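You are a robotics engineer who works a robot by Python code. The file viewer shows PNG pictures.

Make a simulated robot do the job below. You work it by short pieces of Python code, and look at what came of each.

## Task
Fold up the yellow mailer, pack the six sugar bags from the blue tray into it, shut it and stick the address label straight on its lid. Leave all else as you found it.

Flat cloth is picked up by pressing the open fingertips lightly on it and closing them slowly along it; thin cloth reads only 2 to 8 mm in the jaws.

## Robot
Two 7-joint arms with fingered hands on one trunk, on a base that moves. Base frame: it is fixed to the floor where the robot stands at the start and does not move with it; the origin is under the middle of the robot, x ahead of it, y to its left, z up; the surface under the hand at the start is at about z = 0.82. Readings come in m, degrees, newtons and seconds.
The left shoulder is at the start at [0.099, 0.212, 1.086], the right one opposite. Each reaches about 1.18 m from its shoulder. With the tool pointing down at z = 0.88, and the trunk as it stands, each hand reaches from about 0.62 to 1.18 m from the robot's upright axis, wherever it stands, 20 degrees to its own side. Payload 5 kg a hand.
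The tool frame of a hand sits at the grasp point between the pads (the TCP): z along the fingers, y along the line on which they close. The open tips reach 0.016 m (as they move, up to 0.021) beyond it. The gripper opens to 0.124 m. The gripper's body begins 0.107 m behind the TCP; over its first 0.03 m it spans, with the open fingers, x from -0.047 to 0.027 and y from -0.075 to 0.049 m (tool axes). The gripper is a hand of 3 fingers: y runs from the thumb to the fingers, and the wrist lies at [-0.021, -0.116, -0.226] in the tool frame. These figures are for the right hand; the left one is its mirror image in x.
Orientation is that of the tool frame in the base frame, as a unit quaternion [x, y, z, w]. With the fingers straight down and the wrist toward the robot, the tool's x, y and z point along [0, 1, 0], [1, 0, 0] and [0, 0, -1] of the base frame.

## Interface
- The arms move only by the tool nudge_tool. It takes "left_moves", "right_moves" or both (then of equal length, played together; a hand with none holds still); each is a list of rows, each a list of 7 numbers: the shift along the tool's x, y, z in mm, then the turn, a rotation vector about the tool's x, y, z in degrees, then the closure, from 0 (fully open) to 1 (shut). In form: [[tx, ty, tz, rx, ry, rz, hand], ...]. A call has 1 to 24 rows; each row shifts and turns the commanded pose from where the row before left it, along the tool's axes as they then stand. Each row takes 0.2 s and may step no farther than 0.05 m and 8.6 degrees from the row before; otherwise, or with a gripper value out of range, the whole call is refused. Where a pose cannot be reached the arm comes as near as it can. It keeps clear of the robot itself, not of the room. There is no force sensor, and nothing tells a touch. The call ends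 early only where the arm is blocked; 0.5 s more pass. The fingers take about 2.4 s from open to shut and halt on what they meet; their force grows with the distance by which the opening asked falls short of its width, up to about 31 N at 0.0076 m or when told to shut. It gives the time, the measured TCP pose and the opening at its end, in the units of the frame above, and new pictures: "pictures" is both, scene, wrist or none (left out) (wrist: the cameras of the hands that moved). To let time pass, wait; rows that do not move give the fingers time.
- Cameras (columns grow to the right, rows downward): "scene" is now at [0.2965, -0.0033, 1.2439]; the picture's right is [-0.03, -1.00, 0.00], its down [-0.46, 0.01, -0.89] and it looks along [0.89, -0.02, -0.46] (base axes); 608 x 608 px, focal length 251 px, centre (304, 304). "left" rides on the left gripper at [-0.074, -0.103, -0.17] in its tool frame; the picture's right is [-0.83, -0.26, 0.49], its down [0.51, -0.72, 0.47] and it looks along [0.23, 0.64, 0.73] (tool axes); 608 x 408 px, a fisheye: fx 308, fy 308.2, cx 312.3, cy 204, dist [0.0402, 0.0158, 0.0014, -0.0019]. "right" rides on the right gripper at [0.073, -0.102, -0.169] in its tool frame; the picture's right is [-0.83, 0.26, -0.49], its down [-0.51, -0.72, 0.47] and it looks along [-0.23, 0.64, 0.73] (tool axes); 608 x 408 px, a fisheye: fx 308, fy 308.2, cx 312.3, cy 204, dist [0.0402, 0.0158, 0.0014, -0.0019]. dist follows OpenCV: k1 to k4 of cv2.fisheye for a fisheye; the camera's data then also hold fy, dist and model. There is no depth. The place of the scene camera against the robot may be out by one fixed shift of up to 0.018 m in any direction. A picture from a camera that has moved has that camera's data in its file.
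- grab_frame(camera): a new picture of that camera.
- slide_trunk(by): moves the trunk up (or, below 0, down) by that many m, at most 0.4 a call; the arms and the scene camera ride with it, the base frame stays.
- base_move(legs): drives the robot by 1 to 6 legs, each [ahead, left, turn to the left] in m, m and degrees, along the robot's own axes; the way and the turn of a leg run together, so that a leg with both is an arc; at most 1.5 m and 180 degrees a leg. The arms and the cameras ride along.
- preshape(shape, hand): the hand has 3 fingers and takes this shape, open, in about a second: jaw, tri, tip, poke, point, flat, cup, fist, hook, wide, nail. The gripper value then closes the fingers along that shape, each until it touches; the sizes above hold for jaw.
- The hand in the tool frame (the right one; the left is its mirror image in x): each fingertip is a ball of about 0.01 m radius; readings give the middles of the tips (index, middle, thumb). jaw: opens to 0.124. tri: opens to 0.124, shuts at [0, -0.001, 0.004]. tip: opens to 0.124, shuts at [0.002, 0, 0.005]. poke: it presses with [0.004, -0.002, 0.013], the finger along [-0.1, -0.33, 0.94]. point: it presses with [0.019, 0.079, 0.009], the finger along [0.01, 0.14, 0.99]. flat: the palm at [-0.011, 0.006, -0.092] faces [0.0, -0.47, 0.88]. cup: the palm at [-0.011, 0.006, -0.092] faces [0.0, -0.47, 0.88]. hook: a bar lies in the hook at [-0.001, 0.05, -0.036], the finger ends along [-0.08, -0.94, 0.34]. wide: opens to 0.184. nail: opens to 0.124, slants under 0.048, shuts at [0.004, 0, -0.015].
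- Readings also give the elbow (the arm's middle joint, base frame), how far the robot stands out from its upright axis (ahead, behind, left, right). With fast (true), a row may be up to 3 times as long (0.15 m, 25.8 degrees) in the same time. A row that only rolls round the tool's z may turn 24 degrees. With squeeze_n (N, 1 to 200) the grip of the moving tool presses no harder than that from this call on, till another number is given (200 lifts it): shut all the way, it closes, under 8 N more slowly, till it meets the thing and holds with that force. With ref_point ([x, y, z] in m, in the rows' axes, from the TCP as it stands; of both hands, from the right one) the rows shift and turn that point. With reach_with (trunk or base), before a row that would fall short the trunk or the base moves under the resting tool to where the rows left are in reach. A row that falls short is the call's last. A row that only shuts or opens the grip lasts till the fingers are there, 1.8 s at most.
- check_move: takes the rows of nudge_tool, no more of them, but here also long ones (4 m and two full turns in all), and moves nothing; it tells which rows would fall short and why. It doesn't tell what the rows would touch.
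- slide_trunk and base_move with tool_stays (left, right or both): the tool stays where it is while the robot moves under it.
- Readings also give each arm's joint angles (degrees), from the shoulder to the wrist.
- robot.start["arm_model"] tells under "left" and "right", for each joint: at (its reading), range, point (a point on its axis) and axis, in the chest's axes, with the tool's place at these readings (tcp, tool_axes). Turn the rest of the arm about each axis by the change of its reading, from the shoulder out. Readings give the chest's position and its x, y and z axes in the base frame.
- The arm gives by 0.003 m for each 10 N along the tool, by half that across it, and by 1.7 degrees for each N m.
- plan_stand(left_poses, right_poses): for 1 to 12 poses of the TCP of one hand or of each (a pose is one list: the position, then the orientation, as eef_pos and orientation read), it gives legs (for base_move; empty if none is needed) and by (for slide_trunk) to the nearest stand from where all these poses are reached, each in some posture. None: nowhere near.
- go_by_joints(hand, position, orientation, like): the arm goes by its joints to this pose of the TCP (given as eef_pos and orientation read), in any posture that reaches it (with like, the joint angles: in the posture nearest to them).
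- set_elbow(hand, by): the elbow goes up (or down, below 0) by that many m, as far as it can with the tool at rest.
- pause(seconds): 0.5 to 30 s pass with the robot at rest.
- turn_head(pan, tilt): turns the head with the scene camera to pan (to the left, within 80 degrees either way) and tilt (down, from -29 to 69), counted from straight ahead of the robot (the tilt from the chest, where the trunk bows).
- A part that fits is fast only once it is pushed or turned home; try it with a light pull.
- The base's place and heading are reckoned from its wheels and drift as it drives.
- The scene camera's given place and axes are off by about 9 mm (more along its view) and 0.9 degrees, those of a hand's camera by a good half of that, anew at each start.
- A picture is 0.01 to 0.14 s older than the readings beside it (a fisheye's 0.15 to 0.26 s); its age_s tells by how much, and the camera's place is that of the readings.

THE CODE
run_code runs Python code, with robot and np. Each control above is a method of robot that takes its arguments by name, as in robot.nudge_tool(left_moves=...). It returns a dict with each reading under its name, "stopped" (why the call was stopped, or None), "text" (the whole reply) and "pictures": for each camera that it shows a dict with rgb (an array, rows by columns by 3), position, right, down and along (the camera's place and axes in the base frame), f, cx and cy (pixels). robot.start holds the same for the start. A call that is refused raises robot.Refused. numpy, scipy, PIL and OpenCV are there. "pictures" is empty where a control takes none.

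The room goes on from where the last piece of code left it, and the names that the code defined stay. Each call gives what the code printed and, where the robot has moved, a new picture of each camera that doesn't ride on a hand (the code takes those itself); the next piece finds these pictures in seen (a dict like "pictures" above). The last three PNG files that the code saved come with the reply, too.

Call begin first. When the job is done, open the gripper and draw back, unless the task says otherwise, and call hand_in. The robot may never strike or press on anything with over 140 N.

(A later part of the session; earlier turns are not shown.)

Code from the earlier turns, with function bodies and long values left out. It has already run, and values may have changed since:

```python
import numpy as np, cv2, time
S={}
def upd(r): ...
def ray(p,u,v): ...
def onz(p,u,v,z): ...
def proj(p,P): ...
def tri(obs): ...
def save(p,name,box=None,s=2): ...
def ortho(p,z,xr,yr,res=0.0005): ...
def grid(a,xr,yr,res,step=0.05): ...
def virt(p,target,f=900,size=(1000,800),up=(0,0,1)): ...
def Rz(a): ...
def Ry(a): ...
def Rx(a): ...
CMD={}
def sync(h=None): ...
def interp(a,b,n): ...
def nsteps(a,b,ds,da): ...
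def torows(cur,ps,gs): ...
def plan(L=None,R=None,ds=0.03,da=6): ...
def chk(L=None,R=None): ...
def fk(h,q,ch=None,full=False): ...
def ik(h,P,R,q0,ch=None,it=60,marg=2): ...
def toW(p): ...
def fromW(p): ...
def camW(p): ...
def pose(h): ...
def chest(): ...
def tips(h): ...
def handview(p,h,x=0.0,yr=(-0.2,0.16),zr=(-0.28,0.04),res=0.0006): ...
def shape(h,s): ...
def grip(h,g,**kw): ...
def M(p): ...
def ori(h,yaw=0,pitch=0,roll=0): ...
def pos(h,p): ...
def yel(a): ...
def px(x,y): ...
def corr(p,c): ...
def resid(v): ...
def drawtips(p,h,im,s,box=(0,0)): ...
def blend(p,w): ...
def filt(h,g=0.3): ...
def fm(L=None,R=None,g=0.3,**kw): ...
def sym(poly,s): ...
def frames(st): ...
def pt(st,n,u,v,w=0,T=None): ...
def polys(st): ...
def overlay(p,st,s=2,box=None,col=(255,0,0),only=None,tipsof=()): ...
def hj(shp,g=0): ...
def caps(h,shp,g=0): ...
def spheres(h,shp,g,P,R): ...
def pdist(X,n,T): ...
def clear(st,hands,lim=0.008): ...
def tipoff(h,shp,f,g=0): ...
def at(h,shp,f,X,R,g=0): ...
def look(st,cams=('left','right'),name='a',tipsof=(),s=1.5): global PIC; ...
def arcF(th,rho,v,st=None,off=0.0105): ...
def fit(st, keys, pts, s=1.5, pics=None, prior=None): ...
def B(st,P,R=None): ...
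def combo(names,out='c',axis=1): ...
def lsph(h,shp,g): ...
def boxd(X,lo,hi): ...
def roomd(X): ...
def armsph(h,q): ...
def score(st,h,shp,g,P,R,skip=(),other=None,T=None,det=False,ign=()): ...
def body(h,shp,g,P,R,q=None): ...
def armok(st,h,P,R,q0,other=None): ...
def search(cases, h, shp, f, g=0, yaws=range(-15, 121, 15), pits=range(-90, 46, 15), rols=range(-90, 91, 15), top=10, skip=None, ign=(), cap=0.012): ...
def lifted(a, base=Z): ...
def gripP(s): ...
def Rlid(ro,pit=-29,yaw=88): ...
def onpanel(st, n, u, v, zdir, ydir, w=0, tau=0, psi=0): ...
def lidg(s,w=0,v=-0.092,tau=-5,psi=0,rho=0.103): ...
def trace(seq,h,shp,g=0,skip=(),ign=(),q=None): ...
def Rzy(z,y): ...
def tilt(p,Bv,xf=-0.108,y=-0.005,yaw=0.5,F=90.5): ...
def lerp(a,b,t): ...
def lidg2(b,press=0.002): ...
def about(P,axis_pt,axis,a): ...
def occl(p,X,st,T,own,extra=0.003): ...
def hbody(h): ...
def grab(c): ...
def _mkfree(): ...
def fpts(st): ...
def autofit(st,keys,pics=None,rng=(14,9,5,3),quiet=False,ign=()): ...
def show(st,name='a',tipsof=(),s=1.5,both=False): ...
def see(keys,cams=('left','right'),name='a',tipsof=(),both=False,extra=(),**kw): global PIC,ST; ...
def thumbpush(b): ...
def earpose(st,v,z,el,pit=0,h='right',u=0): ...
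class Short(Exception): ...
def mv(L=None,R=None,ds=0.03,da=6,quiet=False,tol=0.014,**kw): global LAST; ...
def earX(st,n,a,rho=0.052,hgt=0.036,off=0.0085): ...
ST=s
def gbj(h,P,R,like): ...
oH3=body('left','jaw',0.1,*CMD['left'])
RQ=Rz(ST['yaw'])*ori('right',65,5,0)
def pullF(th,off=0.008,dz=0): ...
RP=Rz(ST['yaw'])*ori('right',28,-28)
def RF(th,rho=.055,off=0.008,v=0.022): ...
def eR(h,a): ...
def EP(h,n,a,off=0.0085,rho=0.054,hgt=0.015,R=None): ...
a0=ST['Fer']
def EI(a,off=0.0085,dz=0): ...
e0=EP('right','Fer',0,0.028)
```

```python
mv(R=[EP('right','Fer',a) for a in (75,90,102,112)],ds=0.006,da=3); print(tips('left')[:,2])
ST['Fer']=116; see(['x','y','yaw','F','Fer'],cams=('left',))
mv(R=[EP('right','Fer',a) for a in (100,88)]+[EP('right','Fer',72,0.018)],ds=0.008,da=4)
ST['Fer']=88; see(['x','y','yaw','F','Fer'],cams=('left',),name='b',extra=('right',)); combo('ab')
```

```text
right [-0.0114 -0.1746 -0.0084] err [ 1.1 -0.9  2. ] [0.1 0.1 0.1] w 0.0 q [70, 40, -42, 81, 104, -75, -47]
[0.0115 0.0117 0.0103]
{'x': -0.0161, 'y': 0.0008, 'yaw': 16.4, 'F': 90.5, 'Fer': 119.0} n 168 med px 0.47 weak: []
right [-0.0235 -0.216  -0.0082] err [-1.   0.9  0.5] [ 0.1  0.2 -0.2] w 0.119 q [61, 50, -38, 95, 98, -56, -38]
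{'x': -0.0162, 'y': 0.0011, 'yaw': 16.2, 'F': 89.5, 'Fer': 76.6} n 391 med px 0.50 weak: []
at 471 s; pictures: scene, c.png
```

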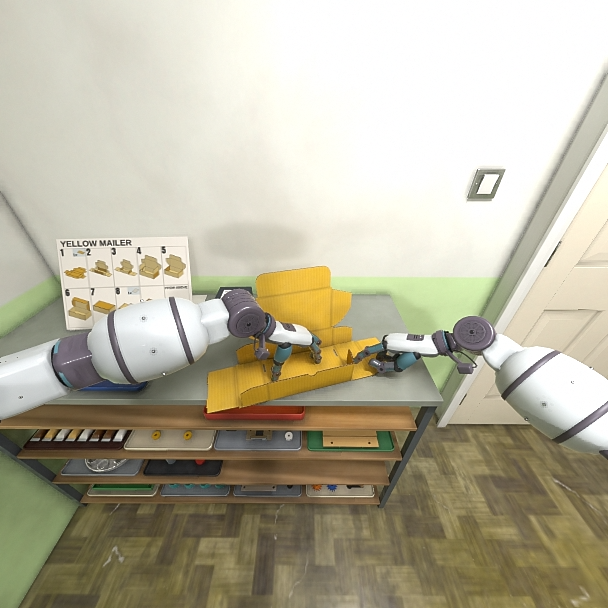

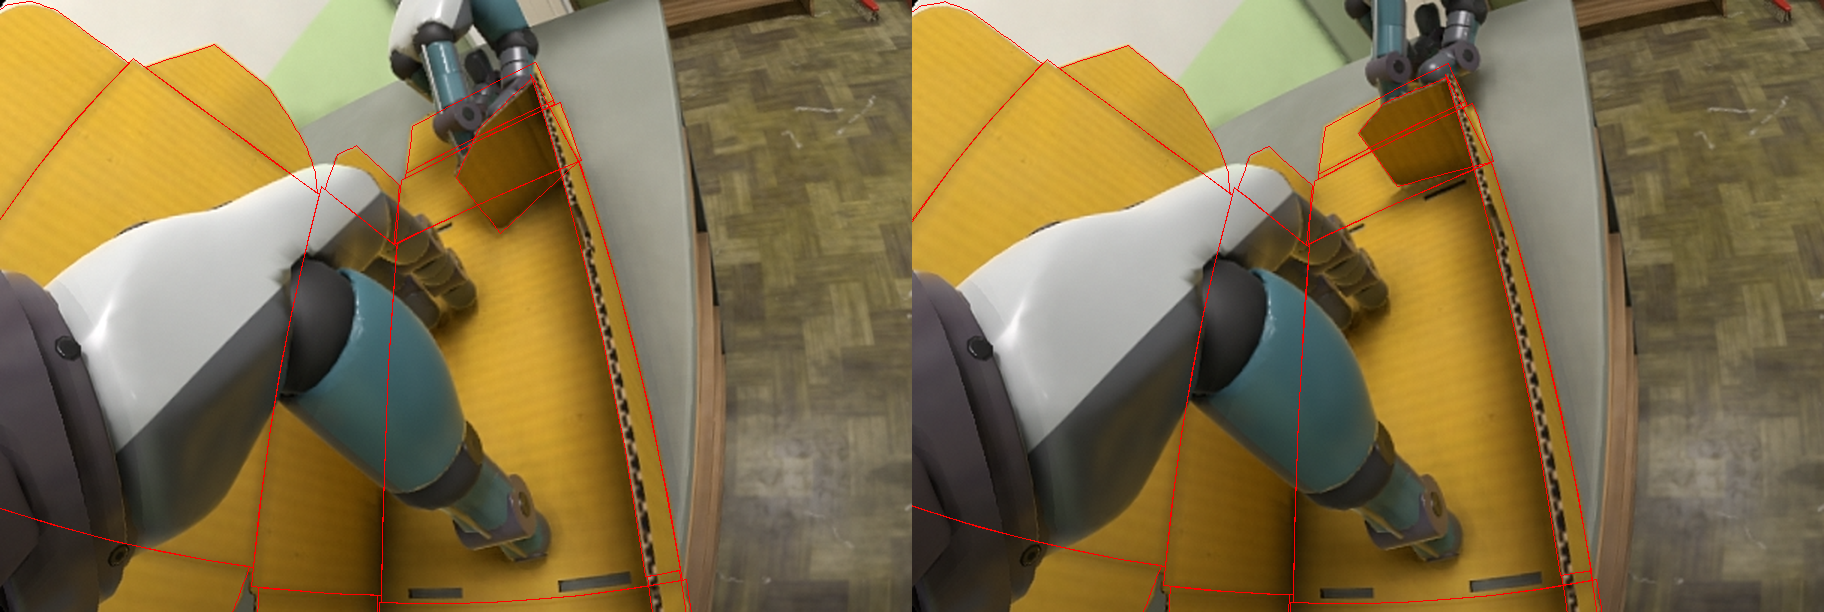

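```python
trace([(a,dict(ST,Fer=a+6),EP('right','Fer',a),oH3) for a in (112,127)],'right','point',skip=('i3',),ign=('Fer',))
mv(R=[EP('right','Fer',a) for a in (75,90,102,112,120,127)],ds=0.006,da=3,quiet=True); upd(robot.pause(seconds=0.5))
ST['Fer']=133; see(['x','y','yaw','F','Fer'],cams=('left',))
mv(R=[EP('right','Fer',a) for a in (115,100,88)]+[EP('right','Fer',75,0.02)],ds=0.008,da=4,quiet=True)
ST['Fer']=88; see(['x','y','yaw','F','Fer'],cams=('left',),name='b',extra=('right',)); combo('ab')
for a in (0,40,80,130):
    search([(*earX(ST,'Ber',a,0.054,0.015),oH3)],'right','point','i',top=3,yaws=range(50,126,15),pits=range(-25,21,5),rols=range(-30,46,15),cap=0.006)
```

```text
112 14 t2-Or arm 87  [ 71.  41. -43.  82. 104. -74. -46.]
127 15 t2-Or arm 86  [ 73.  38. -45.  78. 105. -79. -48.]
{'x': -0.0159, 'y': 0.0011, 'yaw': 16.4, 'F': 88.8, 'Fer': 132.4} n 166 med px 0.48 weak: []
{'x': -0.0163, 'y': 0.001, 'yaw': 16.4, 'F': 89.3, 'Fer': 89.6} n 401 med px 0.50 weak: []
point (50, 20, 45) clear 4 i2-Ber arm 111 [ 101.   14.  -59.   17.   96. -105.  -42.]
point (65, 20, 30) clear 4 i2-Ber arm 97 [ 103.   13.  -62.   23.   88. -103.  -58.]
point (50, 15, 45) clear 4 i2-Ber arm 117 [  99.   16.  -57.   19.   98. -104.  -44.]
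point (80, -20, 15) clear 6 i2-Ber arm 97 [  93.   19.  -48.   25.  106. -103.  -92.]
point (65, -15, 30) clear 7 i2-Ber arm 87 [  90.   22.  -49.   31.  108. -101.  -72.]
point (65, -10, 30) clear 7 i2-Ber arm 102 [  91.   23.  -50.   35.  106. -100.  -68.]
point (65, -20, 0) clear 6 i2-Ber arm 86 [ 70.  39. -39.  77. 104. -71. -69.]
point (50, -20, 15) clear 7 i2-Ber arm 74 [ 68.  40. -39.  78. 106. -68. -54.]
point (80, -20, 0) clear 7 i2-Ber arm 90 [ 78.  32. -42.  62. 107. -86. -83.]
point (95, -20, -15) clear 6 i2-Ber arm 85 [ 78.  29. -42.  65. 106. -84. -97.]
point (110, -15, -30) clear 7 i2-Ber arm 90 [  78.   28.  -41.   65.  106.  -86. -114.]
point (110, -10, -30) clear 6 i2-Ber arm 102 [  79.   30.  -42.   69.  102.  -84. -113.]
at 477 s; pictures: scene, c.png
```

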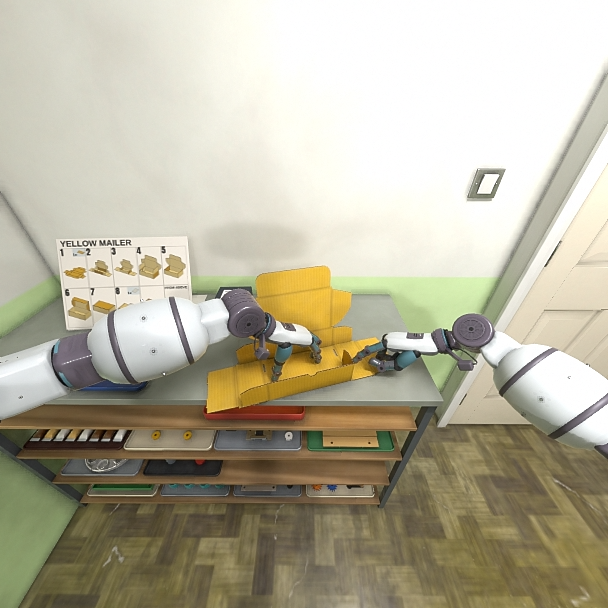

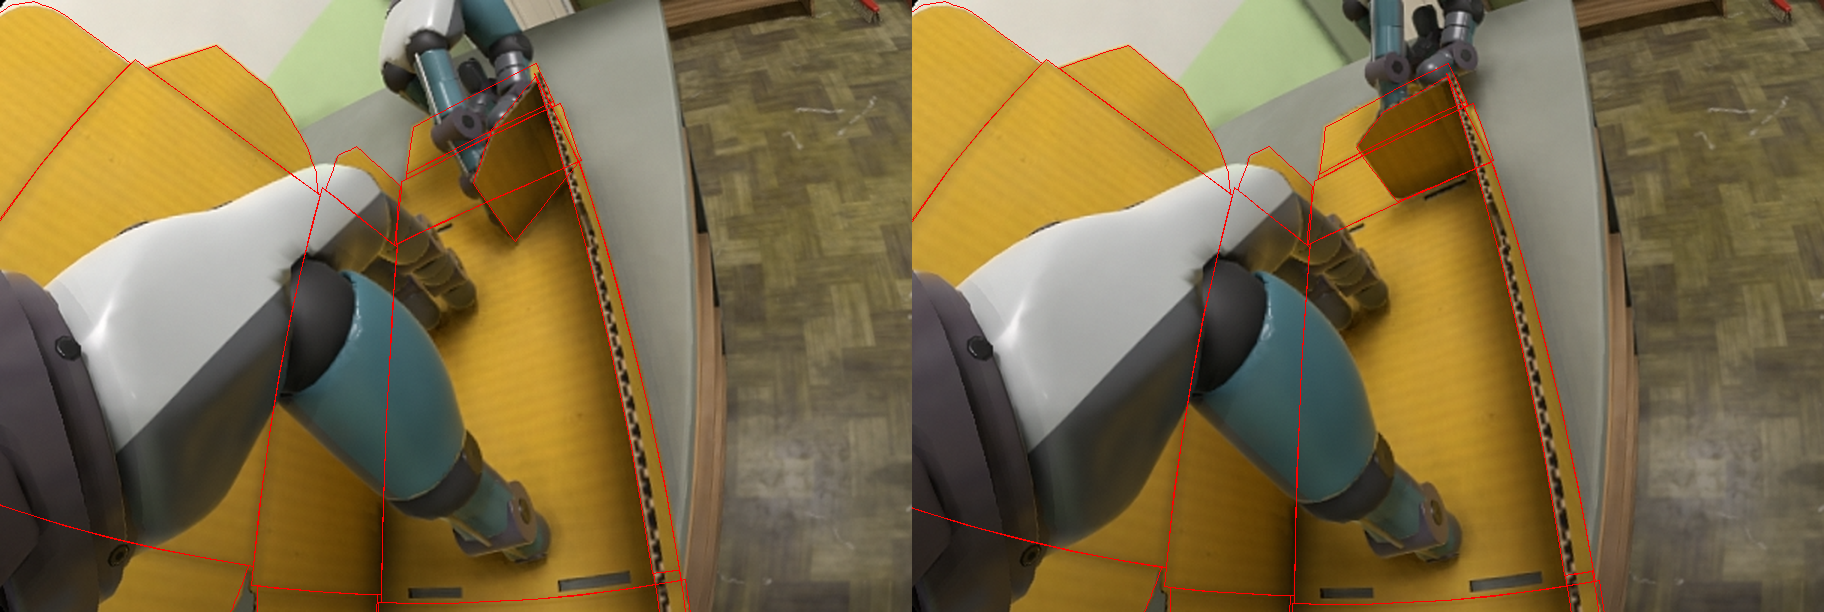

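```python
def bR(h,a): return Rz(ST['yaw'])*ori(h,*[np.interp(a,[0,40,80,128],c) for c in ((68,66,68,92),(-17,-15,-17,-18),(22,20,0,-14))])
def EB(h,a,off=0.0085,rho=0.055): return EP(h,'Be'+h[0],a,off,rho,0.015,bR(h,a))
e0=EB('right',0,0.022); e1=(B(ST,[0,-0.035,0])-B(ST,[0,0,0])+e0[0],e0[1])
trace([('pre',ST,(e1[0]+[-0.06,0,0.0],e1[1]),oH3),('pre',ST,e1,oH3),('pre',ST,e0,oH3)]+[(a,dict(ST,Ber=a),EB('right',a),oH3) for a in (0,20,40,60,80,100,127)],'right','point',skip=('i3',))
```

```text
pre 6 t2-Ir arm 91  [ 88.  26. -47.  36. 108. -99. -77.]
pre 8 t2-room arm 110 IKFAIL [ 100.   14.  -49.    6.  103. -103.  -91.]
pre 8 t2-Ir arm 100 IKFAIL [  99.   12.  -48.    6.  102. -101.  -90.]
0 -0 i2-Ber arm 96 IKFAIL [  99.   12.  -47.    6.  102. -101.  -91.]
20 3 i2-Ber arm 94 IKFAIL [ 100.   12.  -47.    4.  102. -102.  -92.]
40 5 i2-Ber arm 91 IKFAIL [  99.   12.  -47.    4.  101. -103.  -91.]
60 5 i2-Ber arm 88 IKFAIL [  99.   12.  -45.    4.  100. -101.  -97.]
80 6 i2-Ber arm 81 IKFAIL [  99.   12.  -41.    4.   99.  -99. -103.]
100 6 i2-Ber arm 85 IKFAIL [  99.   11.  -40.    4.   97. -100. -112.]
127 6 i2-Ber arm 89 IKFAIL [  99.    8.  -38.    4.   95. -102. -123.]
at 477 s; pictures: none, as the robot has not moved
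```

```python
_armok=armok
def armok(st,h,P,R,q0,other=None):
    q,e,d=_armok(st,h,P,R,q0,other)
    if q[3]<28 or q[3]>140 or abs(q[5])>110: e=max(e,0.002)
    return q,e,d
for shp,f in (('point','i'),('poke','i'),('hook','m')):
  for a in (0,45):
    print(a); search([(*earX(ST,'Ber',a,0.055,0.016),oH3)],'right',shp,f,top=3,yaws=range(-15,61,15),pits=range(-30,31,10),rols=range(0,76,15),cap=0.005)
```

```text
0
point (60, 30, 30) clear 5 i2-Ber arm 90 [ 103.   14.  -65.   29.   84. -104.  -46.]
point (60, 20, 30) clear 4 i2-Ber arm 113 [ 100.   18.  -61.   32.   89. -102.  -50.]
point (45, 20, 45) clear 4 i2-Ber arm 128 [  96.   21.  -56.   31.   98. -102.  -31.]
45
point (45, -20, 30) clear 5 t2-Ir arm 60 [ 73.  35. -40.  62. 113. -79. -53.]
point (45, -10, 30) clear 6 i2-Ber arm 90 [ 77.  36. -44.  64. 107. -81. -44.]
point (60, -20, 30) clear 5 t2-Ir arm 65 [ 84.  26. -45.  40. 112. -96. -68.]
0
poke (15, -10, 60) clear 2 t2-Ber arm 26 [ 76.  27. -38.  51. 117. -70. -24.]
poke (0, -10, 60) clear 1 t3-Ber arm 16 [ 67.  32. -35.  68. 112. -51. -12.]
poke (-15, -10, 60) clear 1 t3-Ber arm 16 [ 61.  37. -37.  81. 101. -32.   6.]
45
poke (45, -20, 45) clear 5 i2-Ber arm 56 [ 82.  23. -42.  44. 117. -89. -49.]
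poke (45, -30, 45) clear 5 i2-Ber arm 34 [ 81.  23. -39.  42. 122. -90. -57.]
poke (45, -10, 45) clear 6 i2-Ber arm 77 [ 85.  23. -46.  45. 112. -89. -42.]
0
hook (-15, 20, 45) clear 4 i3-Ber arm 119 [ 74.  41. -48.  89.  77. -60.  50.]
hook (-15, 20, 60) clear 3 i3-Ber arm 87 [ 69.  43. -45.  88.  89. -49.  48.]
hook (0, 30, 45) clear 2 m2-room arm 130 [ 83.  35. -51.  74.  90. -76.  33.]
45
hook (-15, 20, 75) clear 2 i3-Ber arm 71 [ 60.  47. -43.  94. 101. -37.  46.]
hook (-15, 30, 60) clear 1 m2-Or arm 107 [ 70.  45. -46.  92.  90. -56.  57.]
hook (0, 20, 75) clear 1 i3-Ber arm 55 [ 65.  42. -41.  83. 113. -56.  28.]
at 477 s; pictures: none, as the robot has not moved
```

```python
def bR(h,a): return Rz(ST['yaw'])*ori(h,*[np.interp(a,[0,45,80,128],c) for c in ((55,46,58,85),(18,-6,-17,-18),(29,28,6,-14))])
e0=EB('right',0,0.018); e1=(B(ST,[0,-0.035,0])-B(ST,[0,0,0])+e0[0],e0[1])
trace([('pre',ST,(e1[0]+[-0.06,0,0.01],e1[1]),oH3),('pre',ST,e1,oH3),('pre',ST,e0,oH3)]+[(a,dict(ST,Ber=a),EB('right',a),oH3) for a in (0,20,40,60,80,100,127)],'right','point',skip=('i3',))
_=chk(R=[(e1[0]+[-0.06,0,0.01],e1[1]),e1,e0]+[EB('right',a) for a in (0,20,40,60,80,100,127)])
```

```text
pre 22 i2-Ber arm 170  [ 93.  30. -57.  55.  92. -99. -38.]
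pre 17 i2-room arm 113 IKFAIL [100.  19. -59.  28.  89. -99. -51.]
pre 10 t3-Ber arm 123  [ 98.  20. -58.  36.  90. -98. -45.]
0 3 i2-Ber arm 132  [ 97.  22. -58.  40.  90. -98. -43.]
20 3 i2-Ber arm 145  [ 89.  30. -52.  53.  96. -92. -41.]
40 5 i2-Ber arm 111  [ 81.  35. -46.  64. 102. -84. -41.]
60 5 i2-Ber arm 102  [ 75.  38. -42.  72. 102. -77. -49.]
80 6 i2-Ber arm 92  [ 70.  40. -40.  80. 101. -70. -59.]
100 7 i2-Ber arm 91  [ 71.  38. -40.  79. 101. -72. -69.]
127 6 i1-Fer arm 86  [ 73.  34. -40.  75. 102. -75. -85.]
every row is in reach
right fingertips at the last pose, as now bent (base frame): [[0.844, -0.11, 0.843], [0.894, -0.204, 0.888], [0.849, -0.16, 0.86]]
at 477 s; pictures: scene
```

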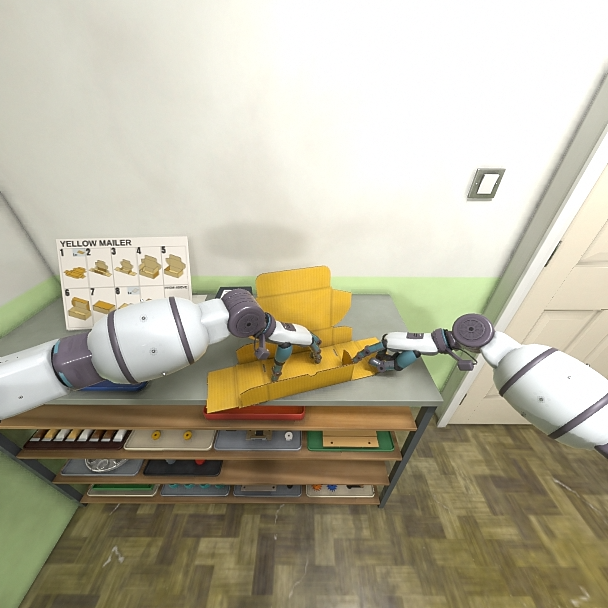

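```python
fm(R=[(CMD['right'][0]+B(ST,[0,-0.05,0.02])-B(ST,[0,0,0]),None),(e1[0]+[-0.06,0,0.01],e1[1]),e1],quiet=True)
mv(R=[e0],ds=0.01,quiet=True)
mv(R=[EB('right',a) for a in (0,15,30,45,60)],ds=0.006,da=3); print(tips('left')[:,2])
ST['Ber']=63; see(['x','y','yaw','B','L','Ber'],cams=('left','right'))
```

```text
right [ 0.0397 -0.2079 -0.0004] err [ 0.1 -0.   0.6] [-0.1 -0.  -0.2] w 0.1191 q [75, 38, -42, 72, 101, -77, -48]
[0.0118 0.0117 0.0118]
{'x': -0.0165, 'y': 0.0009, 'yaw': 16.3, 'B': 90.8, 'L': -1.2, 'Ber': 59.6} n 404 med px 0.51 weak: []
at 485 s; pictures: scene, a.png
```

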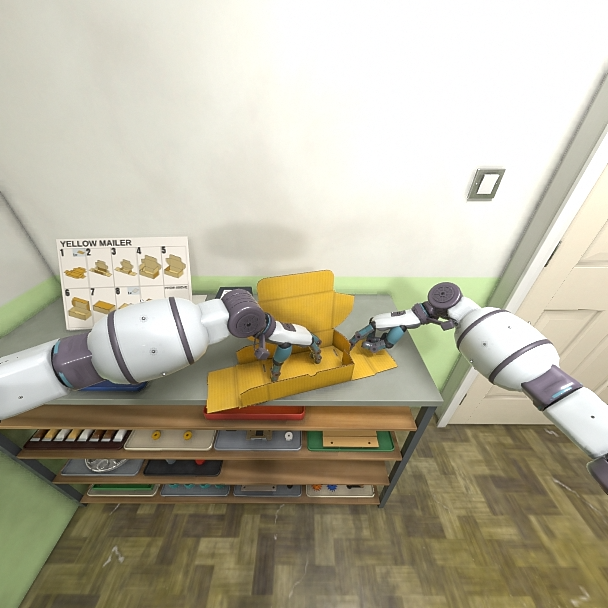

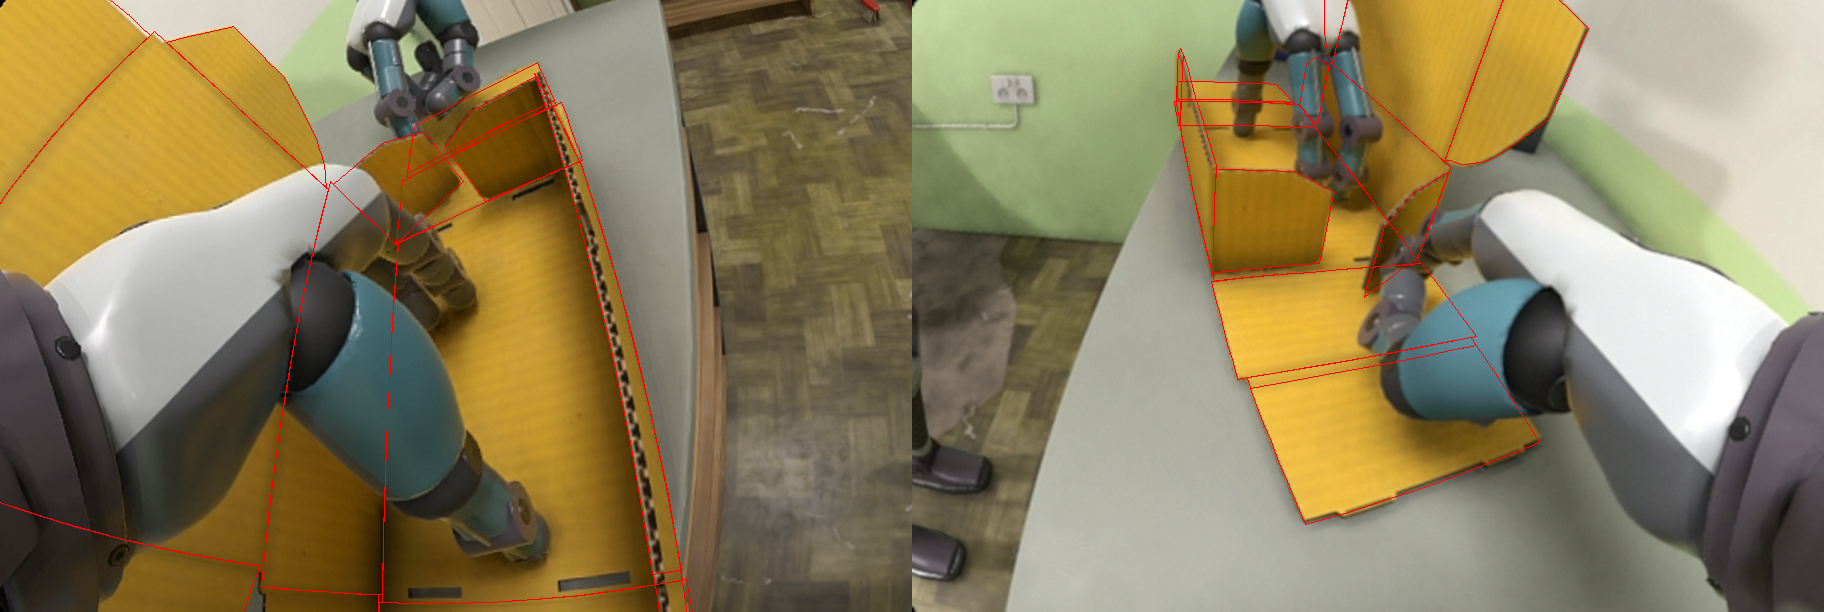

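```python
ST['B']=90
mv(R=[EB('right',a,rho=0.053) for a in (75,90,102,112,120,127)],ds=0.006,da=3); upd(robot.pause(seconds=0.5))
ST['Ber']=130; see(['x','y','yaw','B','L','Ber','Fer'],cams=('right',),extra=('left',))
mv(R=[EB('right',a,rho=0.053) for a in (115,100,88)]+[EB('right',80,0.03)],ds=0.008,da=4,quiet=True)
fm(R=[(CMD['right'][0]+B(ST,[0,-0.03,0.06])-B(ST,[0,0,0]),None)])
ST['Ber']=88; see(['x','y','yaw','B','L','F','Fer','Ber'],cams=('right',),name='b',extra=('left',)); combo('ab')
```

```text
right [ 0.0615 -0.1472 -0.004 ] err [ 0.4 -1.  -0.5] [ 0.  -0.2  0.1] w 0.0 q [73, 34, -40, 75, 102, -75, -86]
{'x': -0.0169, 'y': 0.0016, 'yaw': 16.2, 'B': 90.0, 'L': -4.9, 'Ber': 114.3, 'Fer': 89.0} n 413 med px 0.50 weak: []
right [ 0.0509 -0.242   0.0509] err [-0.8  0.1 -0.7] [-0.1 -0.1 -0. ] w 0.0 q [74, 42, -37, 77, 103, -76, -59]
{'x': -0.0166, 'y': 0.0014, 'yaw': 16.3, 'B': 87.5, 'L': -1.6, 'F': 89.1, 'Fer': 90.6, 'Ber': 91.0} n 469 med px 0.51 weak: []
at 493 s; pictures: scene, c.png
```

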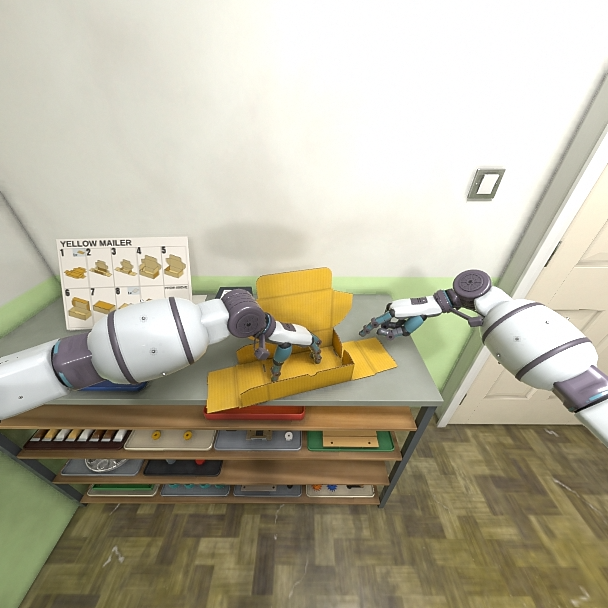

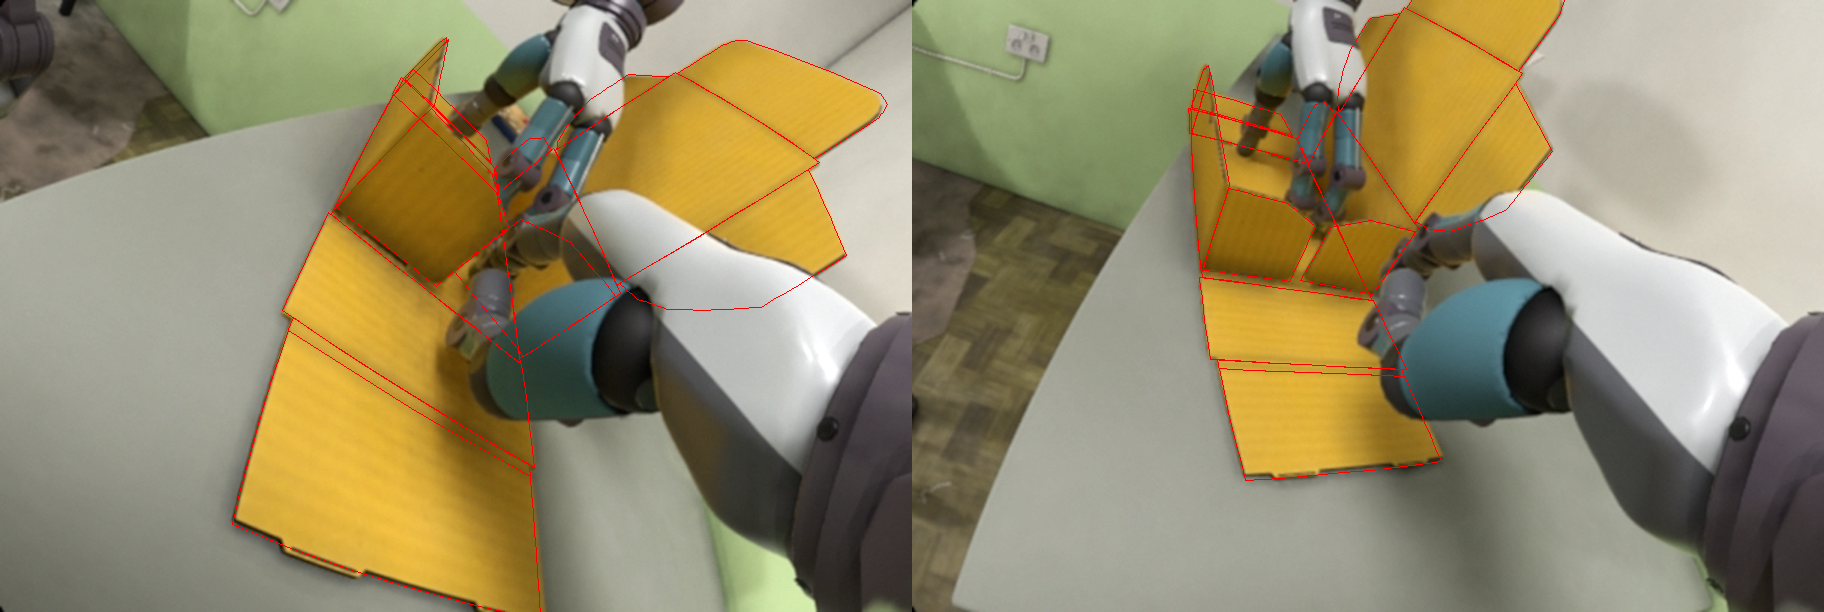

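```python
HPr=B(ST,[0.004,-0.026,0.010],ori('right',76,0.3)); oHr=body('right','jaw',0.4,*HPr)
print(clear(dict(ST,Fel=132,Bel=90),{'right':('jaw',0.4,*HPr)},0.015),clear(dict(ST,Fel=90,Bel=132),{'right':('jaw',0.4,*HPr)},0.015))
trace([('up',ST,(HPr[0]+[0,0,0.1],HPr[1]),None),('hold',ST,(HPr[0]+[0,0,0.02],HPr[1]),None)],'right','jaw',0.4)
def eR(h,a): return Rz(ST['yaw'])*ori(h,*[np.interp(a,[0,40,80,125],c) for c in ((45,45,50,62),(-13,-15,-15,-12),(-15,0,15,22))])
q=trace([('pre',ST,EP('left','Fel',0,0.028),oHr)]+[(a,dict(ST,Fel=a),EP('left','Fel',a),oHr) for a in (0,20,40,60,80,100,127)],'left','point',skip=('i3',),q=[60,45,-35,120,50,-60,0])
def bR(h,a): return Rz(ST['yaw'])*ori(h,*[np.interp(a,[0,45,80,128],c) for c in ((72,62,62,88),(5,-10,-17,-18),(25,24,6,-14))])
q=trace([('pre',dict(ST,Fel=90),EB('left',0,0.02),oHr)]+[(a,dict(ST,Fel=90,Bel=a),EB('left',a,rho=0.054),oHr) for a in (0,20,40,60,80,100,127)],'left','point',skip=('i3',),q=q)
```

```text
['r.m3-base -7', 'r.m3-table -5'] ['r.m3-base -7', 'r.m3-table -5']
up 31 m1-L arm 72  [ 87.  29. -52.  92.  87. -82. -42.]
hold 13 m3-base arm 47  [ 82.  29. -54.  89.  85. -78. -47.]
pre 23 i2-Fel arm 227 IKFAIL [ 29.  54. -30. 142.  10. -66.  30.]
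0 4 i2-Fel arm 227 IKFAIL [ 30.  54. -30. 142.  11. -66.  30.]
20 5 i2-Fel arm 211  [ 30.  57. -27. 138.  21. -57.  30.]
40 5 i2-Fel arm 190  [ 32.  59. -26. 133.  31. -49.  29.]
60 6 i2-Fel arm 170  [ 38.  61. -30. 127.  47. -42.  21.]
80 7 i2-Fel arm 146  [ 44.  61. -35. 121.  64. -38.  11.]
100 7 i2-Fel arm 126  [ 51.  59. -39. 115.  77. -40.  -1.]
127 7 i2-Fel arm 112  [ 56.  55. -42. 110.  89. -47. -11.]
pre 14 i2-Bel arm 116  [ 76.  48. -47.  82.  98. -78. -26.]
0 3 i2-Bel arm 117  [ 75.  49. -47.  84.  98. -77. -25.]
20 4 i2-Bel arm 111  [ 67.  53. -43.  91. 100. -68. -24.]
40 6 i2-Bel arm 105  [ 60.  56. -40.  98. 101. -57. -23.]
60 6 i2-Bel arm 106  [ 56.  59. -40. 106.  93. -46. -20.]
80 6 i2-Bel arm 120  [ 53.  61. -41. 113.  76. -37. -11.]
100 6 i2-Bel arm 121  [ 57.  59. -43. 112.  78. -39. -24.]
127 6 i2-Bel arm 117  [ 61.  55. -45. 108.  84. -40. -44.]
at 493 s; pictures: none, as the robot has not moved
```

```python
def eR(h,a): return Rz(ST['yaw'])*ori(h,*[np.interp(a,[0,40,80,125],c) for c in ((58,50,52,62),(-3,-13,-15,-12),(-22,-3,15,22))])
q=trace([('pre',ST,EP('left','Fel',0,0.024),oHr)]+[(a,dict(ST,Fel=a),EP('left','Fel',a),oHr) for a in (0,20,40)],'left','point',skip=('i3',),q=[60,45,-35,120,50,-60,0])
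mv(L=[(CMD['left'][0]+[0,0,0.02],None)],quiet=True)
fm(L=[(CMD['left'][0]+[-0.01,0,0.10],None),([-0.11,0.27,0.17],Rz(ST['yaw'])*ori('left',65,0))],R=[([0.0,-0.27,0.17],Rz(ST['yaw'])*ori('right',65,0))])
grip('left',0); shape('left','point'); shape('right','jaw'); grip('right',0.4)
fm(R=[(HPr[0]+[0,0,0.12],HPr[1]),(HPr[0]+[0,0,0.016],HPr[1])])
mv(R=[HPr],ds=0.005); print(tips('right')[:,2])
see(['x','y','yaw','B','L','F'],cams=('left','right'))
```

```text
pre 19 i2-Fel arm 230 IKFAIL [ 41.  58. -36. 142.  23. -71.  16.]
0 3 i2-Fel arm 221 IKFAIL [ 42.  58. -36. 140.  24. -70.  15.]
20 3 i2-Fel arm 214  [ 39.  60. -31. 136.  31. -60.  20.]
40 5 i2-Fel arm 192  [ 36.  60. -28. 132.  36. -50.  22.]
left [-0.1101  0.2716  0.1709] err [-0.1  1.6  0.9] [-0.   0.1 -0. ] w 0.1108 q [98, 75, -69, 122, 88, -57, -3]
right [-0.0003 -0.2694  0.1676] err [-0.3  0.6 -2.4] [-0.1  0.  -0.2] w 0.0 q [85, 49, -42, 92, 97, -87, -48]
right [-0.0063 -0.0225  0.0274] err [-0.8 -0.   1.4] [0.3 0.2 0.2] w 0.0735 q [81, 29, -54, 89, 84, -78, -47]
right [-0.0061 -0.0226  0.0164] err [-0.6 -0.2  6.4] [ 0.6 -0.4  0.1] w 0.0731 q [80, 29, -54, 89, 84, -77, -48]
[0.0117 0.0119 0.0132]
{'x': -0.015, 'y': 0.0034, 'yaw': 16.4, 'B': 89.0, 'L': -3.5, 'F': 85.3} n 507 med px 0.70 weak: []
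at 507 s; pictures: scene, a.png
```

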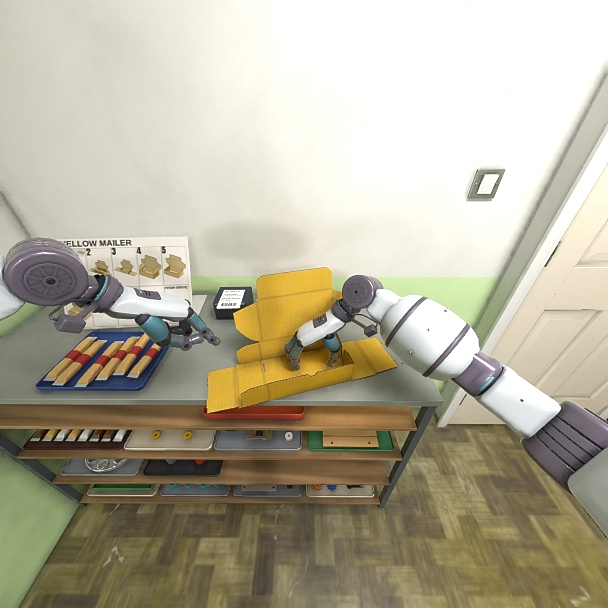

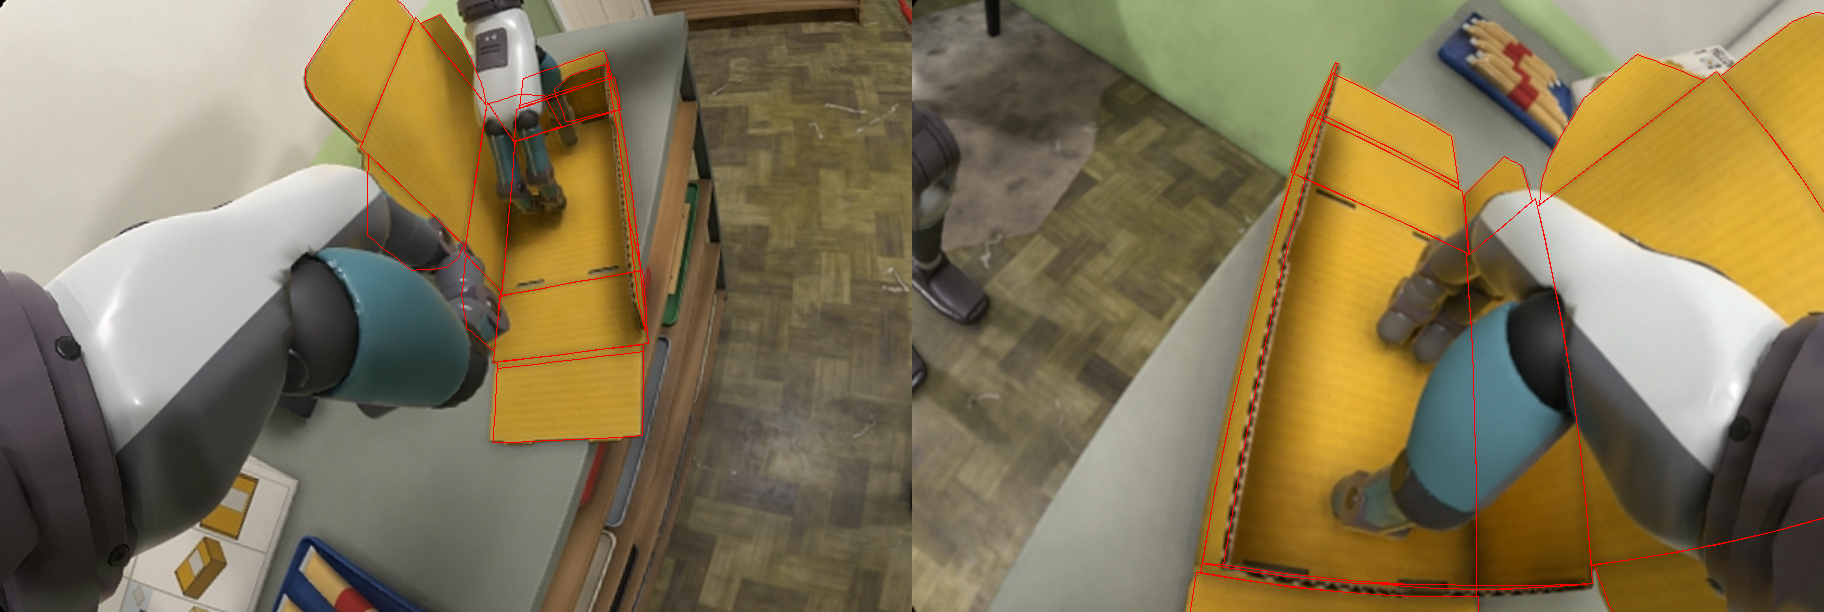

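```python
ST.update(F=88,x=-0.0158,y=0.0025)
oHr=body('right','jaw',0.4,*CMD['right'])
def eR(h,a): return Rz(ST['yaw'])*ori(h,*[np.interp(a,[0,40,80,125],c) for c in ((64,52,52,62),(-8,-14,-15,-12),(-22,-3,15,22))])
def dB(v): return Rz(ST['yaw']).apply(v)
e0=EP('left','Fel',0,0.019)
W_=[(e0[0]+dB([0.02,0.06,0.08]),e0[1]),(e0[0]+dB([0,0.04,0.01]),e0[1]),e0]
trace([('p',ST,w,oHr) for w in W_]+[(a,dict(ST,Fel=a),EP('left','Fel',a),oHr) for a in (0,20)],'left','point',skip=('i3',))
fm(L=W_)
mv(L=[EP('left','Fel',a) for a in (0,15,30,45,60)],ds=0.006,da=3); print(tips('right')[:,2])
ST['Fel']=63; see(['x','y','yaw','F','Fel'],cams=('left','right'))
```

```text
p 65 i2-Fel arm 303 IKFAIL [ 85.  85. -76. 142.  34. -43.  25.]
p 30 i2-Fel arm 250 IKFAIL [ 78.  80. -81. 141.  18. -44.  34.]
p 13 i2-Fel arm 227  [ 78.  74. -81. 140.  16. -50.  35.]
0 3 i2-Fel arm 221  [ 79.  73. -81. 138.  18. -49.  34.]
20 3 i2-Fel arm 207  [ 78.  74. -79. 135.  23. -42.  40.]
left [-0.1881  0.207   0.0119] err [-0.9  1.5  0.2] [0.1 0.2 0.1] w 0.0 q [77, 74, -80, 140, 16, -50, 35]
left [-0.1329  0.1933 -0.0038] err [-0.2 -0.3 -0.1] [-0.2 -0.2 -0.1] w 0.0 q [81, 73, -81, 125, 40, -26, 39]
[0.012  0.0121 0.013 ]
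{'x': -0.0148, 'y': 0.0044, 'yaw': 16.2, 'F': 91.0, 'Fel': 62.2} n 395 med px 0.55 weak: []
at 514 s; pictures: scene, a.png
```

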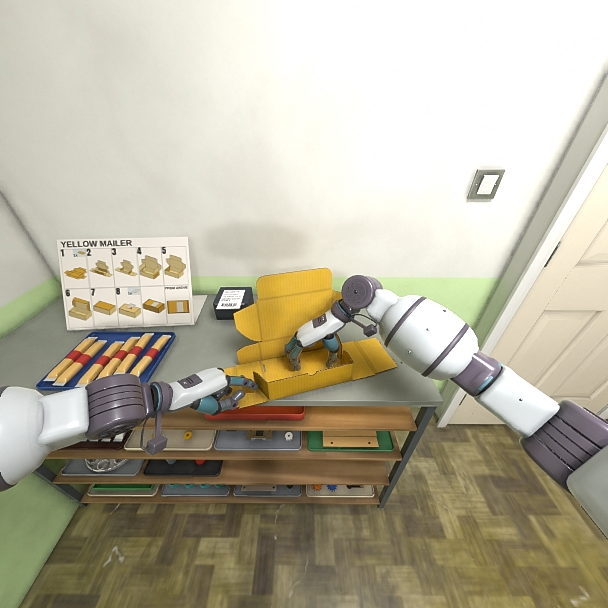

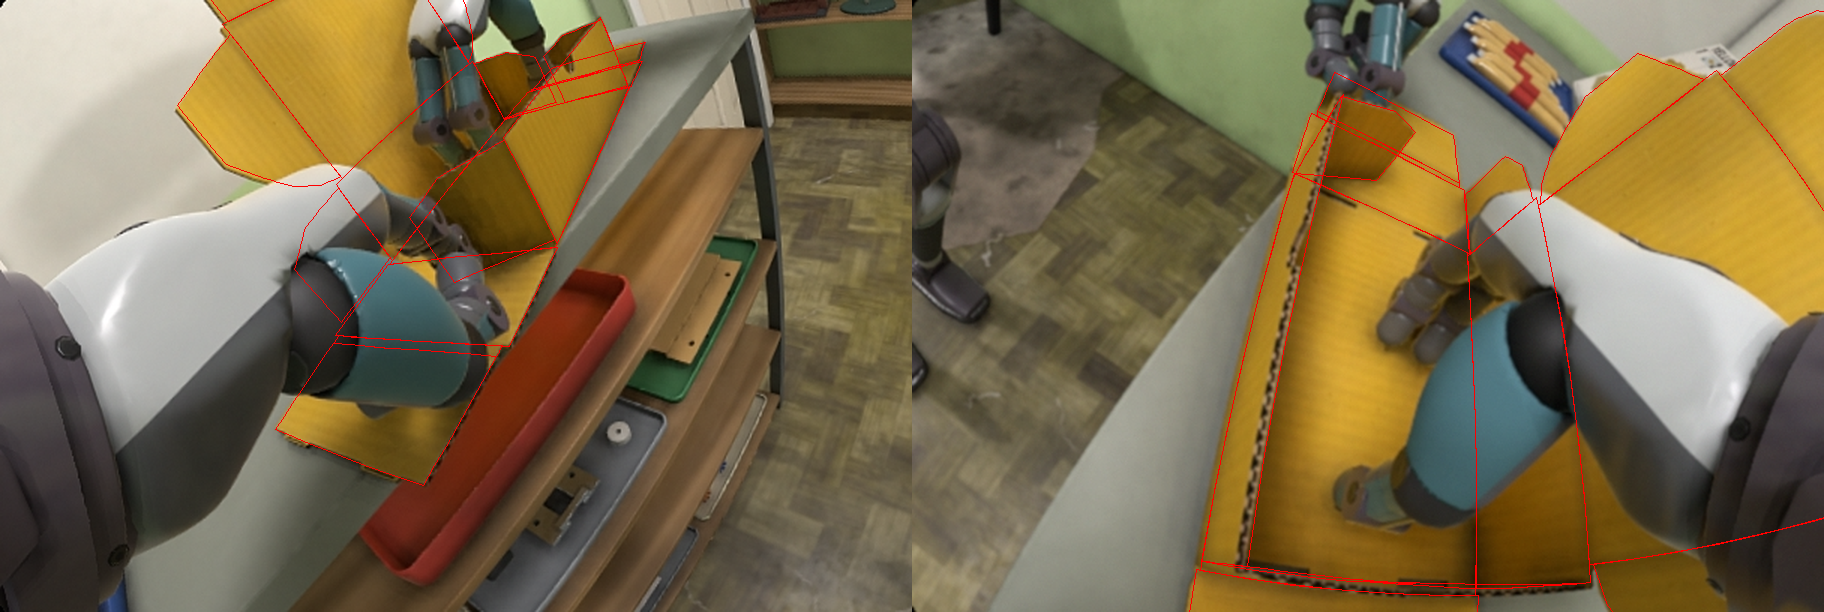

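```python
ST['F']=90
trace([(a,dict(ST,Fel=a),EP('left','Fel',a),oHr) for a in (80,100,127)],'left','point',skip=('i3',))
mv(L=[EP('left','Fel',a) for a in (75,90,102,112,120,127)],ds=0.006,da=3); upd(robot.pause(seconds=0.5))
ST['Fel']=130; see(['x','y','yaw','F','Fel'],cams=('right',),extra=('left',))
mv(L=[EP('left','Fel',a) for a in (115,100,88)]+[EP('left','Fel',80,0.035)],ds=0.008,da=4,quiet=True)
ST['Fel']=88; see(['x','y','yaw','F','Fel','B','L'],cams=('right',),name='b',extra=('left',)); combo('ab')
e0=EB('left',0,0.02); e1=(e0[0]+dB([0,0.035,0]),e0[1])
W_=[(CMD['left'][0]+dB([0,0.05,0.03]),CMD['left'][1]),(e1[0]+dB([-0.05,0,0.015]),e1[1]),e1,e0]
trace([('p',ST,w,oHr) for w in W_]+[(a,dict(ST,Bel=a),EB('left',a,rho=0.054),oHr) for a in (0,20,40,60,80,100,127)],'left','point',skip=('i3',))
```

```text
80 7 i2-Fel arm 140  [ 88.  71. -89. 119.  64. -18.  23.]
100 7 i2-Fel arm 121  [ 95.  68. -95. 114.  90. -18.  -1.]
127 7 i2-Fel arm 109  [ 94.  64. -92. 109. 109. -25. -19.]
left [-0.0992  0.1462 -0.0082] err [-1.1 -0.3 -1.2] [-0.1 -0.2 -0.2] w 0.1191 q [91, 64, -88, 109, 108, -26, -18]
{'x': -0.0158, 'y': 0.0044, 'yaw': 16.2, 'F': 89.6, 'Fel': 131.2} n 394 med px 0.55 weak: []
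{'x': -0.0163, 'y': 0.0048, 'yaw': 16.0, 'F': 89.8, 'Fel': 90.0, 'B': 87.6, 'L': -2.2} n 399 med px 0.48 weak: []
p 42 t2-Il arm 175  [ 97.  81. -96. 121.  90. -16.  -2.]
p 28 i2-Bel arm 162  [104.  62. -91.  92. 121. -59. -31.]
p 18 i2-room arm 133  [103.  57. -91.  81. 124. -62. -36.]
p 15 i2-Bel arm 125  [103.  55. -91.  81. 123. -60. -34.]
0 3 i2-Bel arm 134  [103.  56. -91.  84. 122. -59. -32.]
20 4 i2-Bel arm 127  [ 99.  61. -90.  91. 124. -49. -33.]
40 6 i2-Bel arm 105  [ 95.  65. -88.  98. 125. -39. -35.]
60 6 i2-Bel arm 105  [ 95.  68. -91. 106. 115. -27. -30.]
80 6 i2-Bel arm 118  [ 102.   68. -101.  113.   83.  -15.   -3.]
100 6 i2-Bel arm 119  [ 104.   66. -102.  111.   90.  -15.  -20.]
127 6 i2-Bel arm 115  [101.  62. -98. 107. 104. -17. -49.]
at 520 s; pictures: scene, c.png
```

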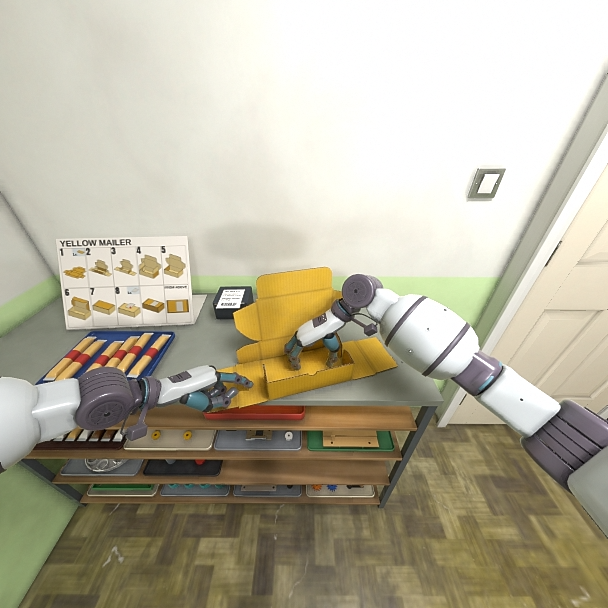

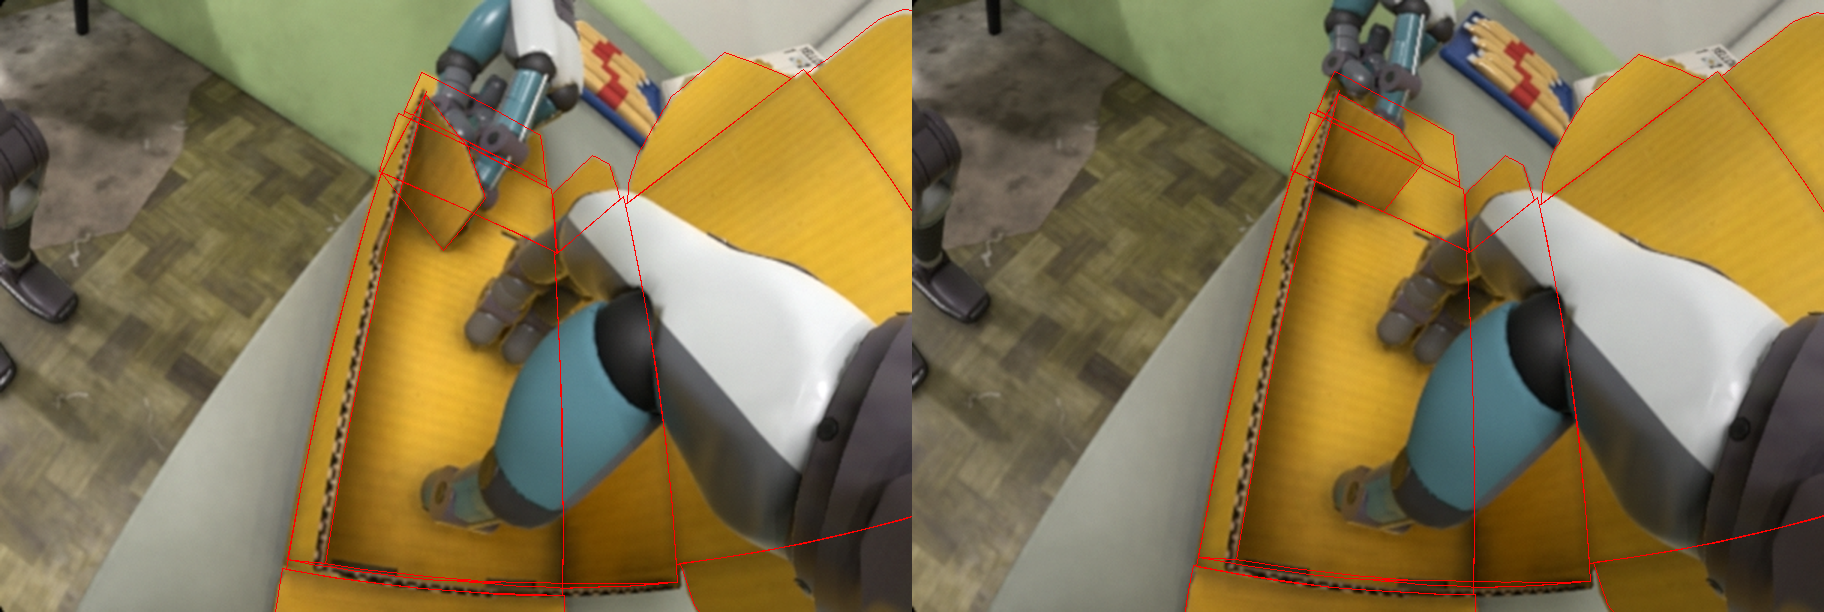

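```python
fm(L=W_[:2],quiet=True)
upd(robot.set_elbow(hand='left',by=-0.12)); print(toW(S['left_elbow']),S['left_joint angles'])
fm(L=[e1],quiet=True); mv(L=[e0],ds=0.01,quiet=True)
mv(L=[EB('left',a,rho=0.054) for a in (0,15,30,45,60)],ds=0.006,da=3); print(tips('right')[:,2])
ST['Bel']=60; see(['x','y','yaw','B','L','Bel'],cams=('left','right'))
```

```text
[-0.4325  0.5952  0.2319] [74.4, 57.1, -50.0, 91.1, 103.9, -74.1, -24.8]
left [-0.0676  0.2178 -0.0064] err [ 0.6 -1.1 -1.7] [ 0.4 -0.4  0.1] w 0.0 q [59, 61, -45, 106, 95, -43, -22]
[0.012  0.0122 0.0131]
{'x': -0.0158, 'y': 0.005, 'yaw': 16.2, 'B': 88.8, 'L': -1.4, 'Bel': 64.3} n 423 med px 0.53 weak: []
at 530 s; pictures: scene, a.png
```

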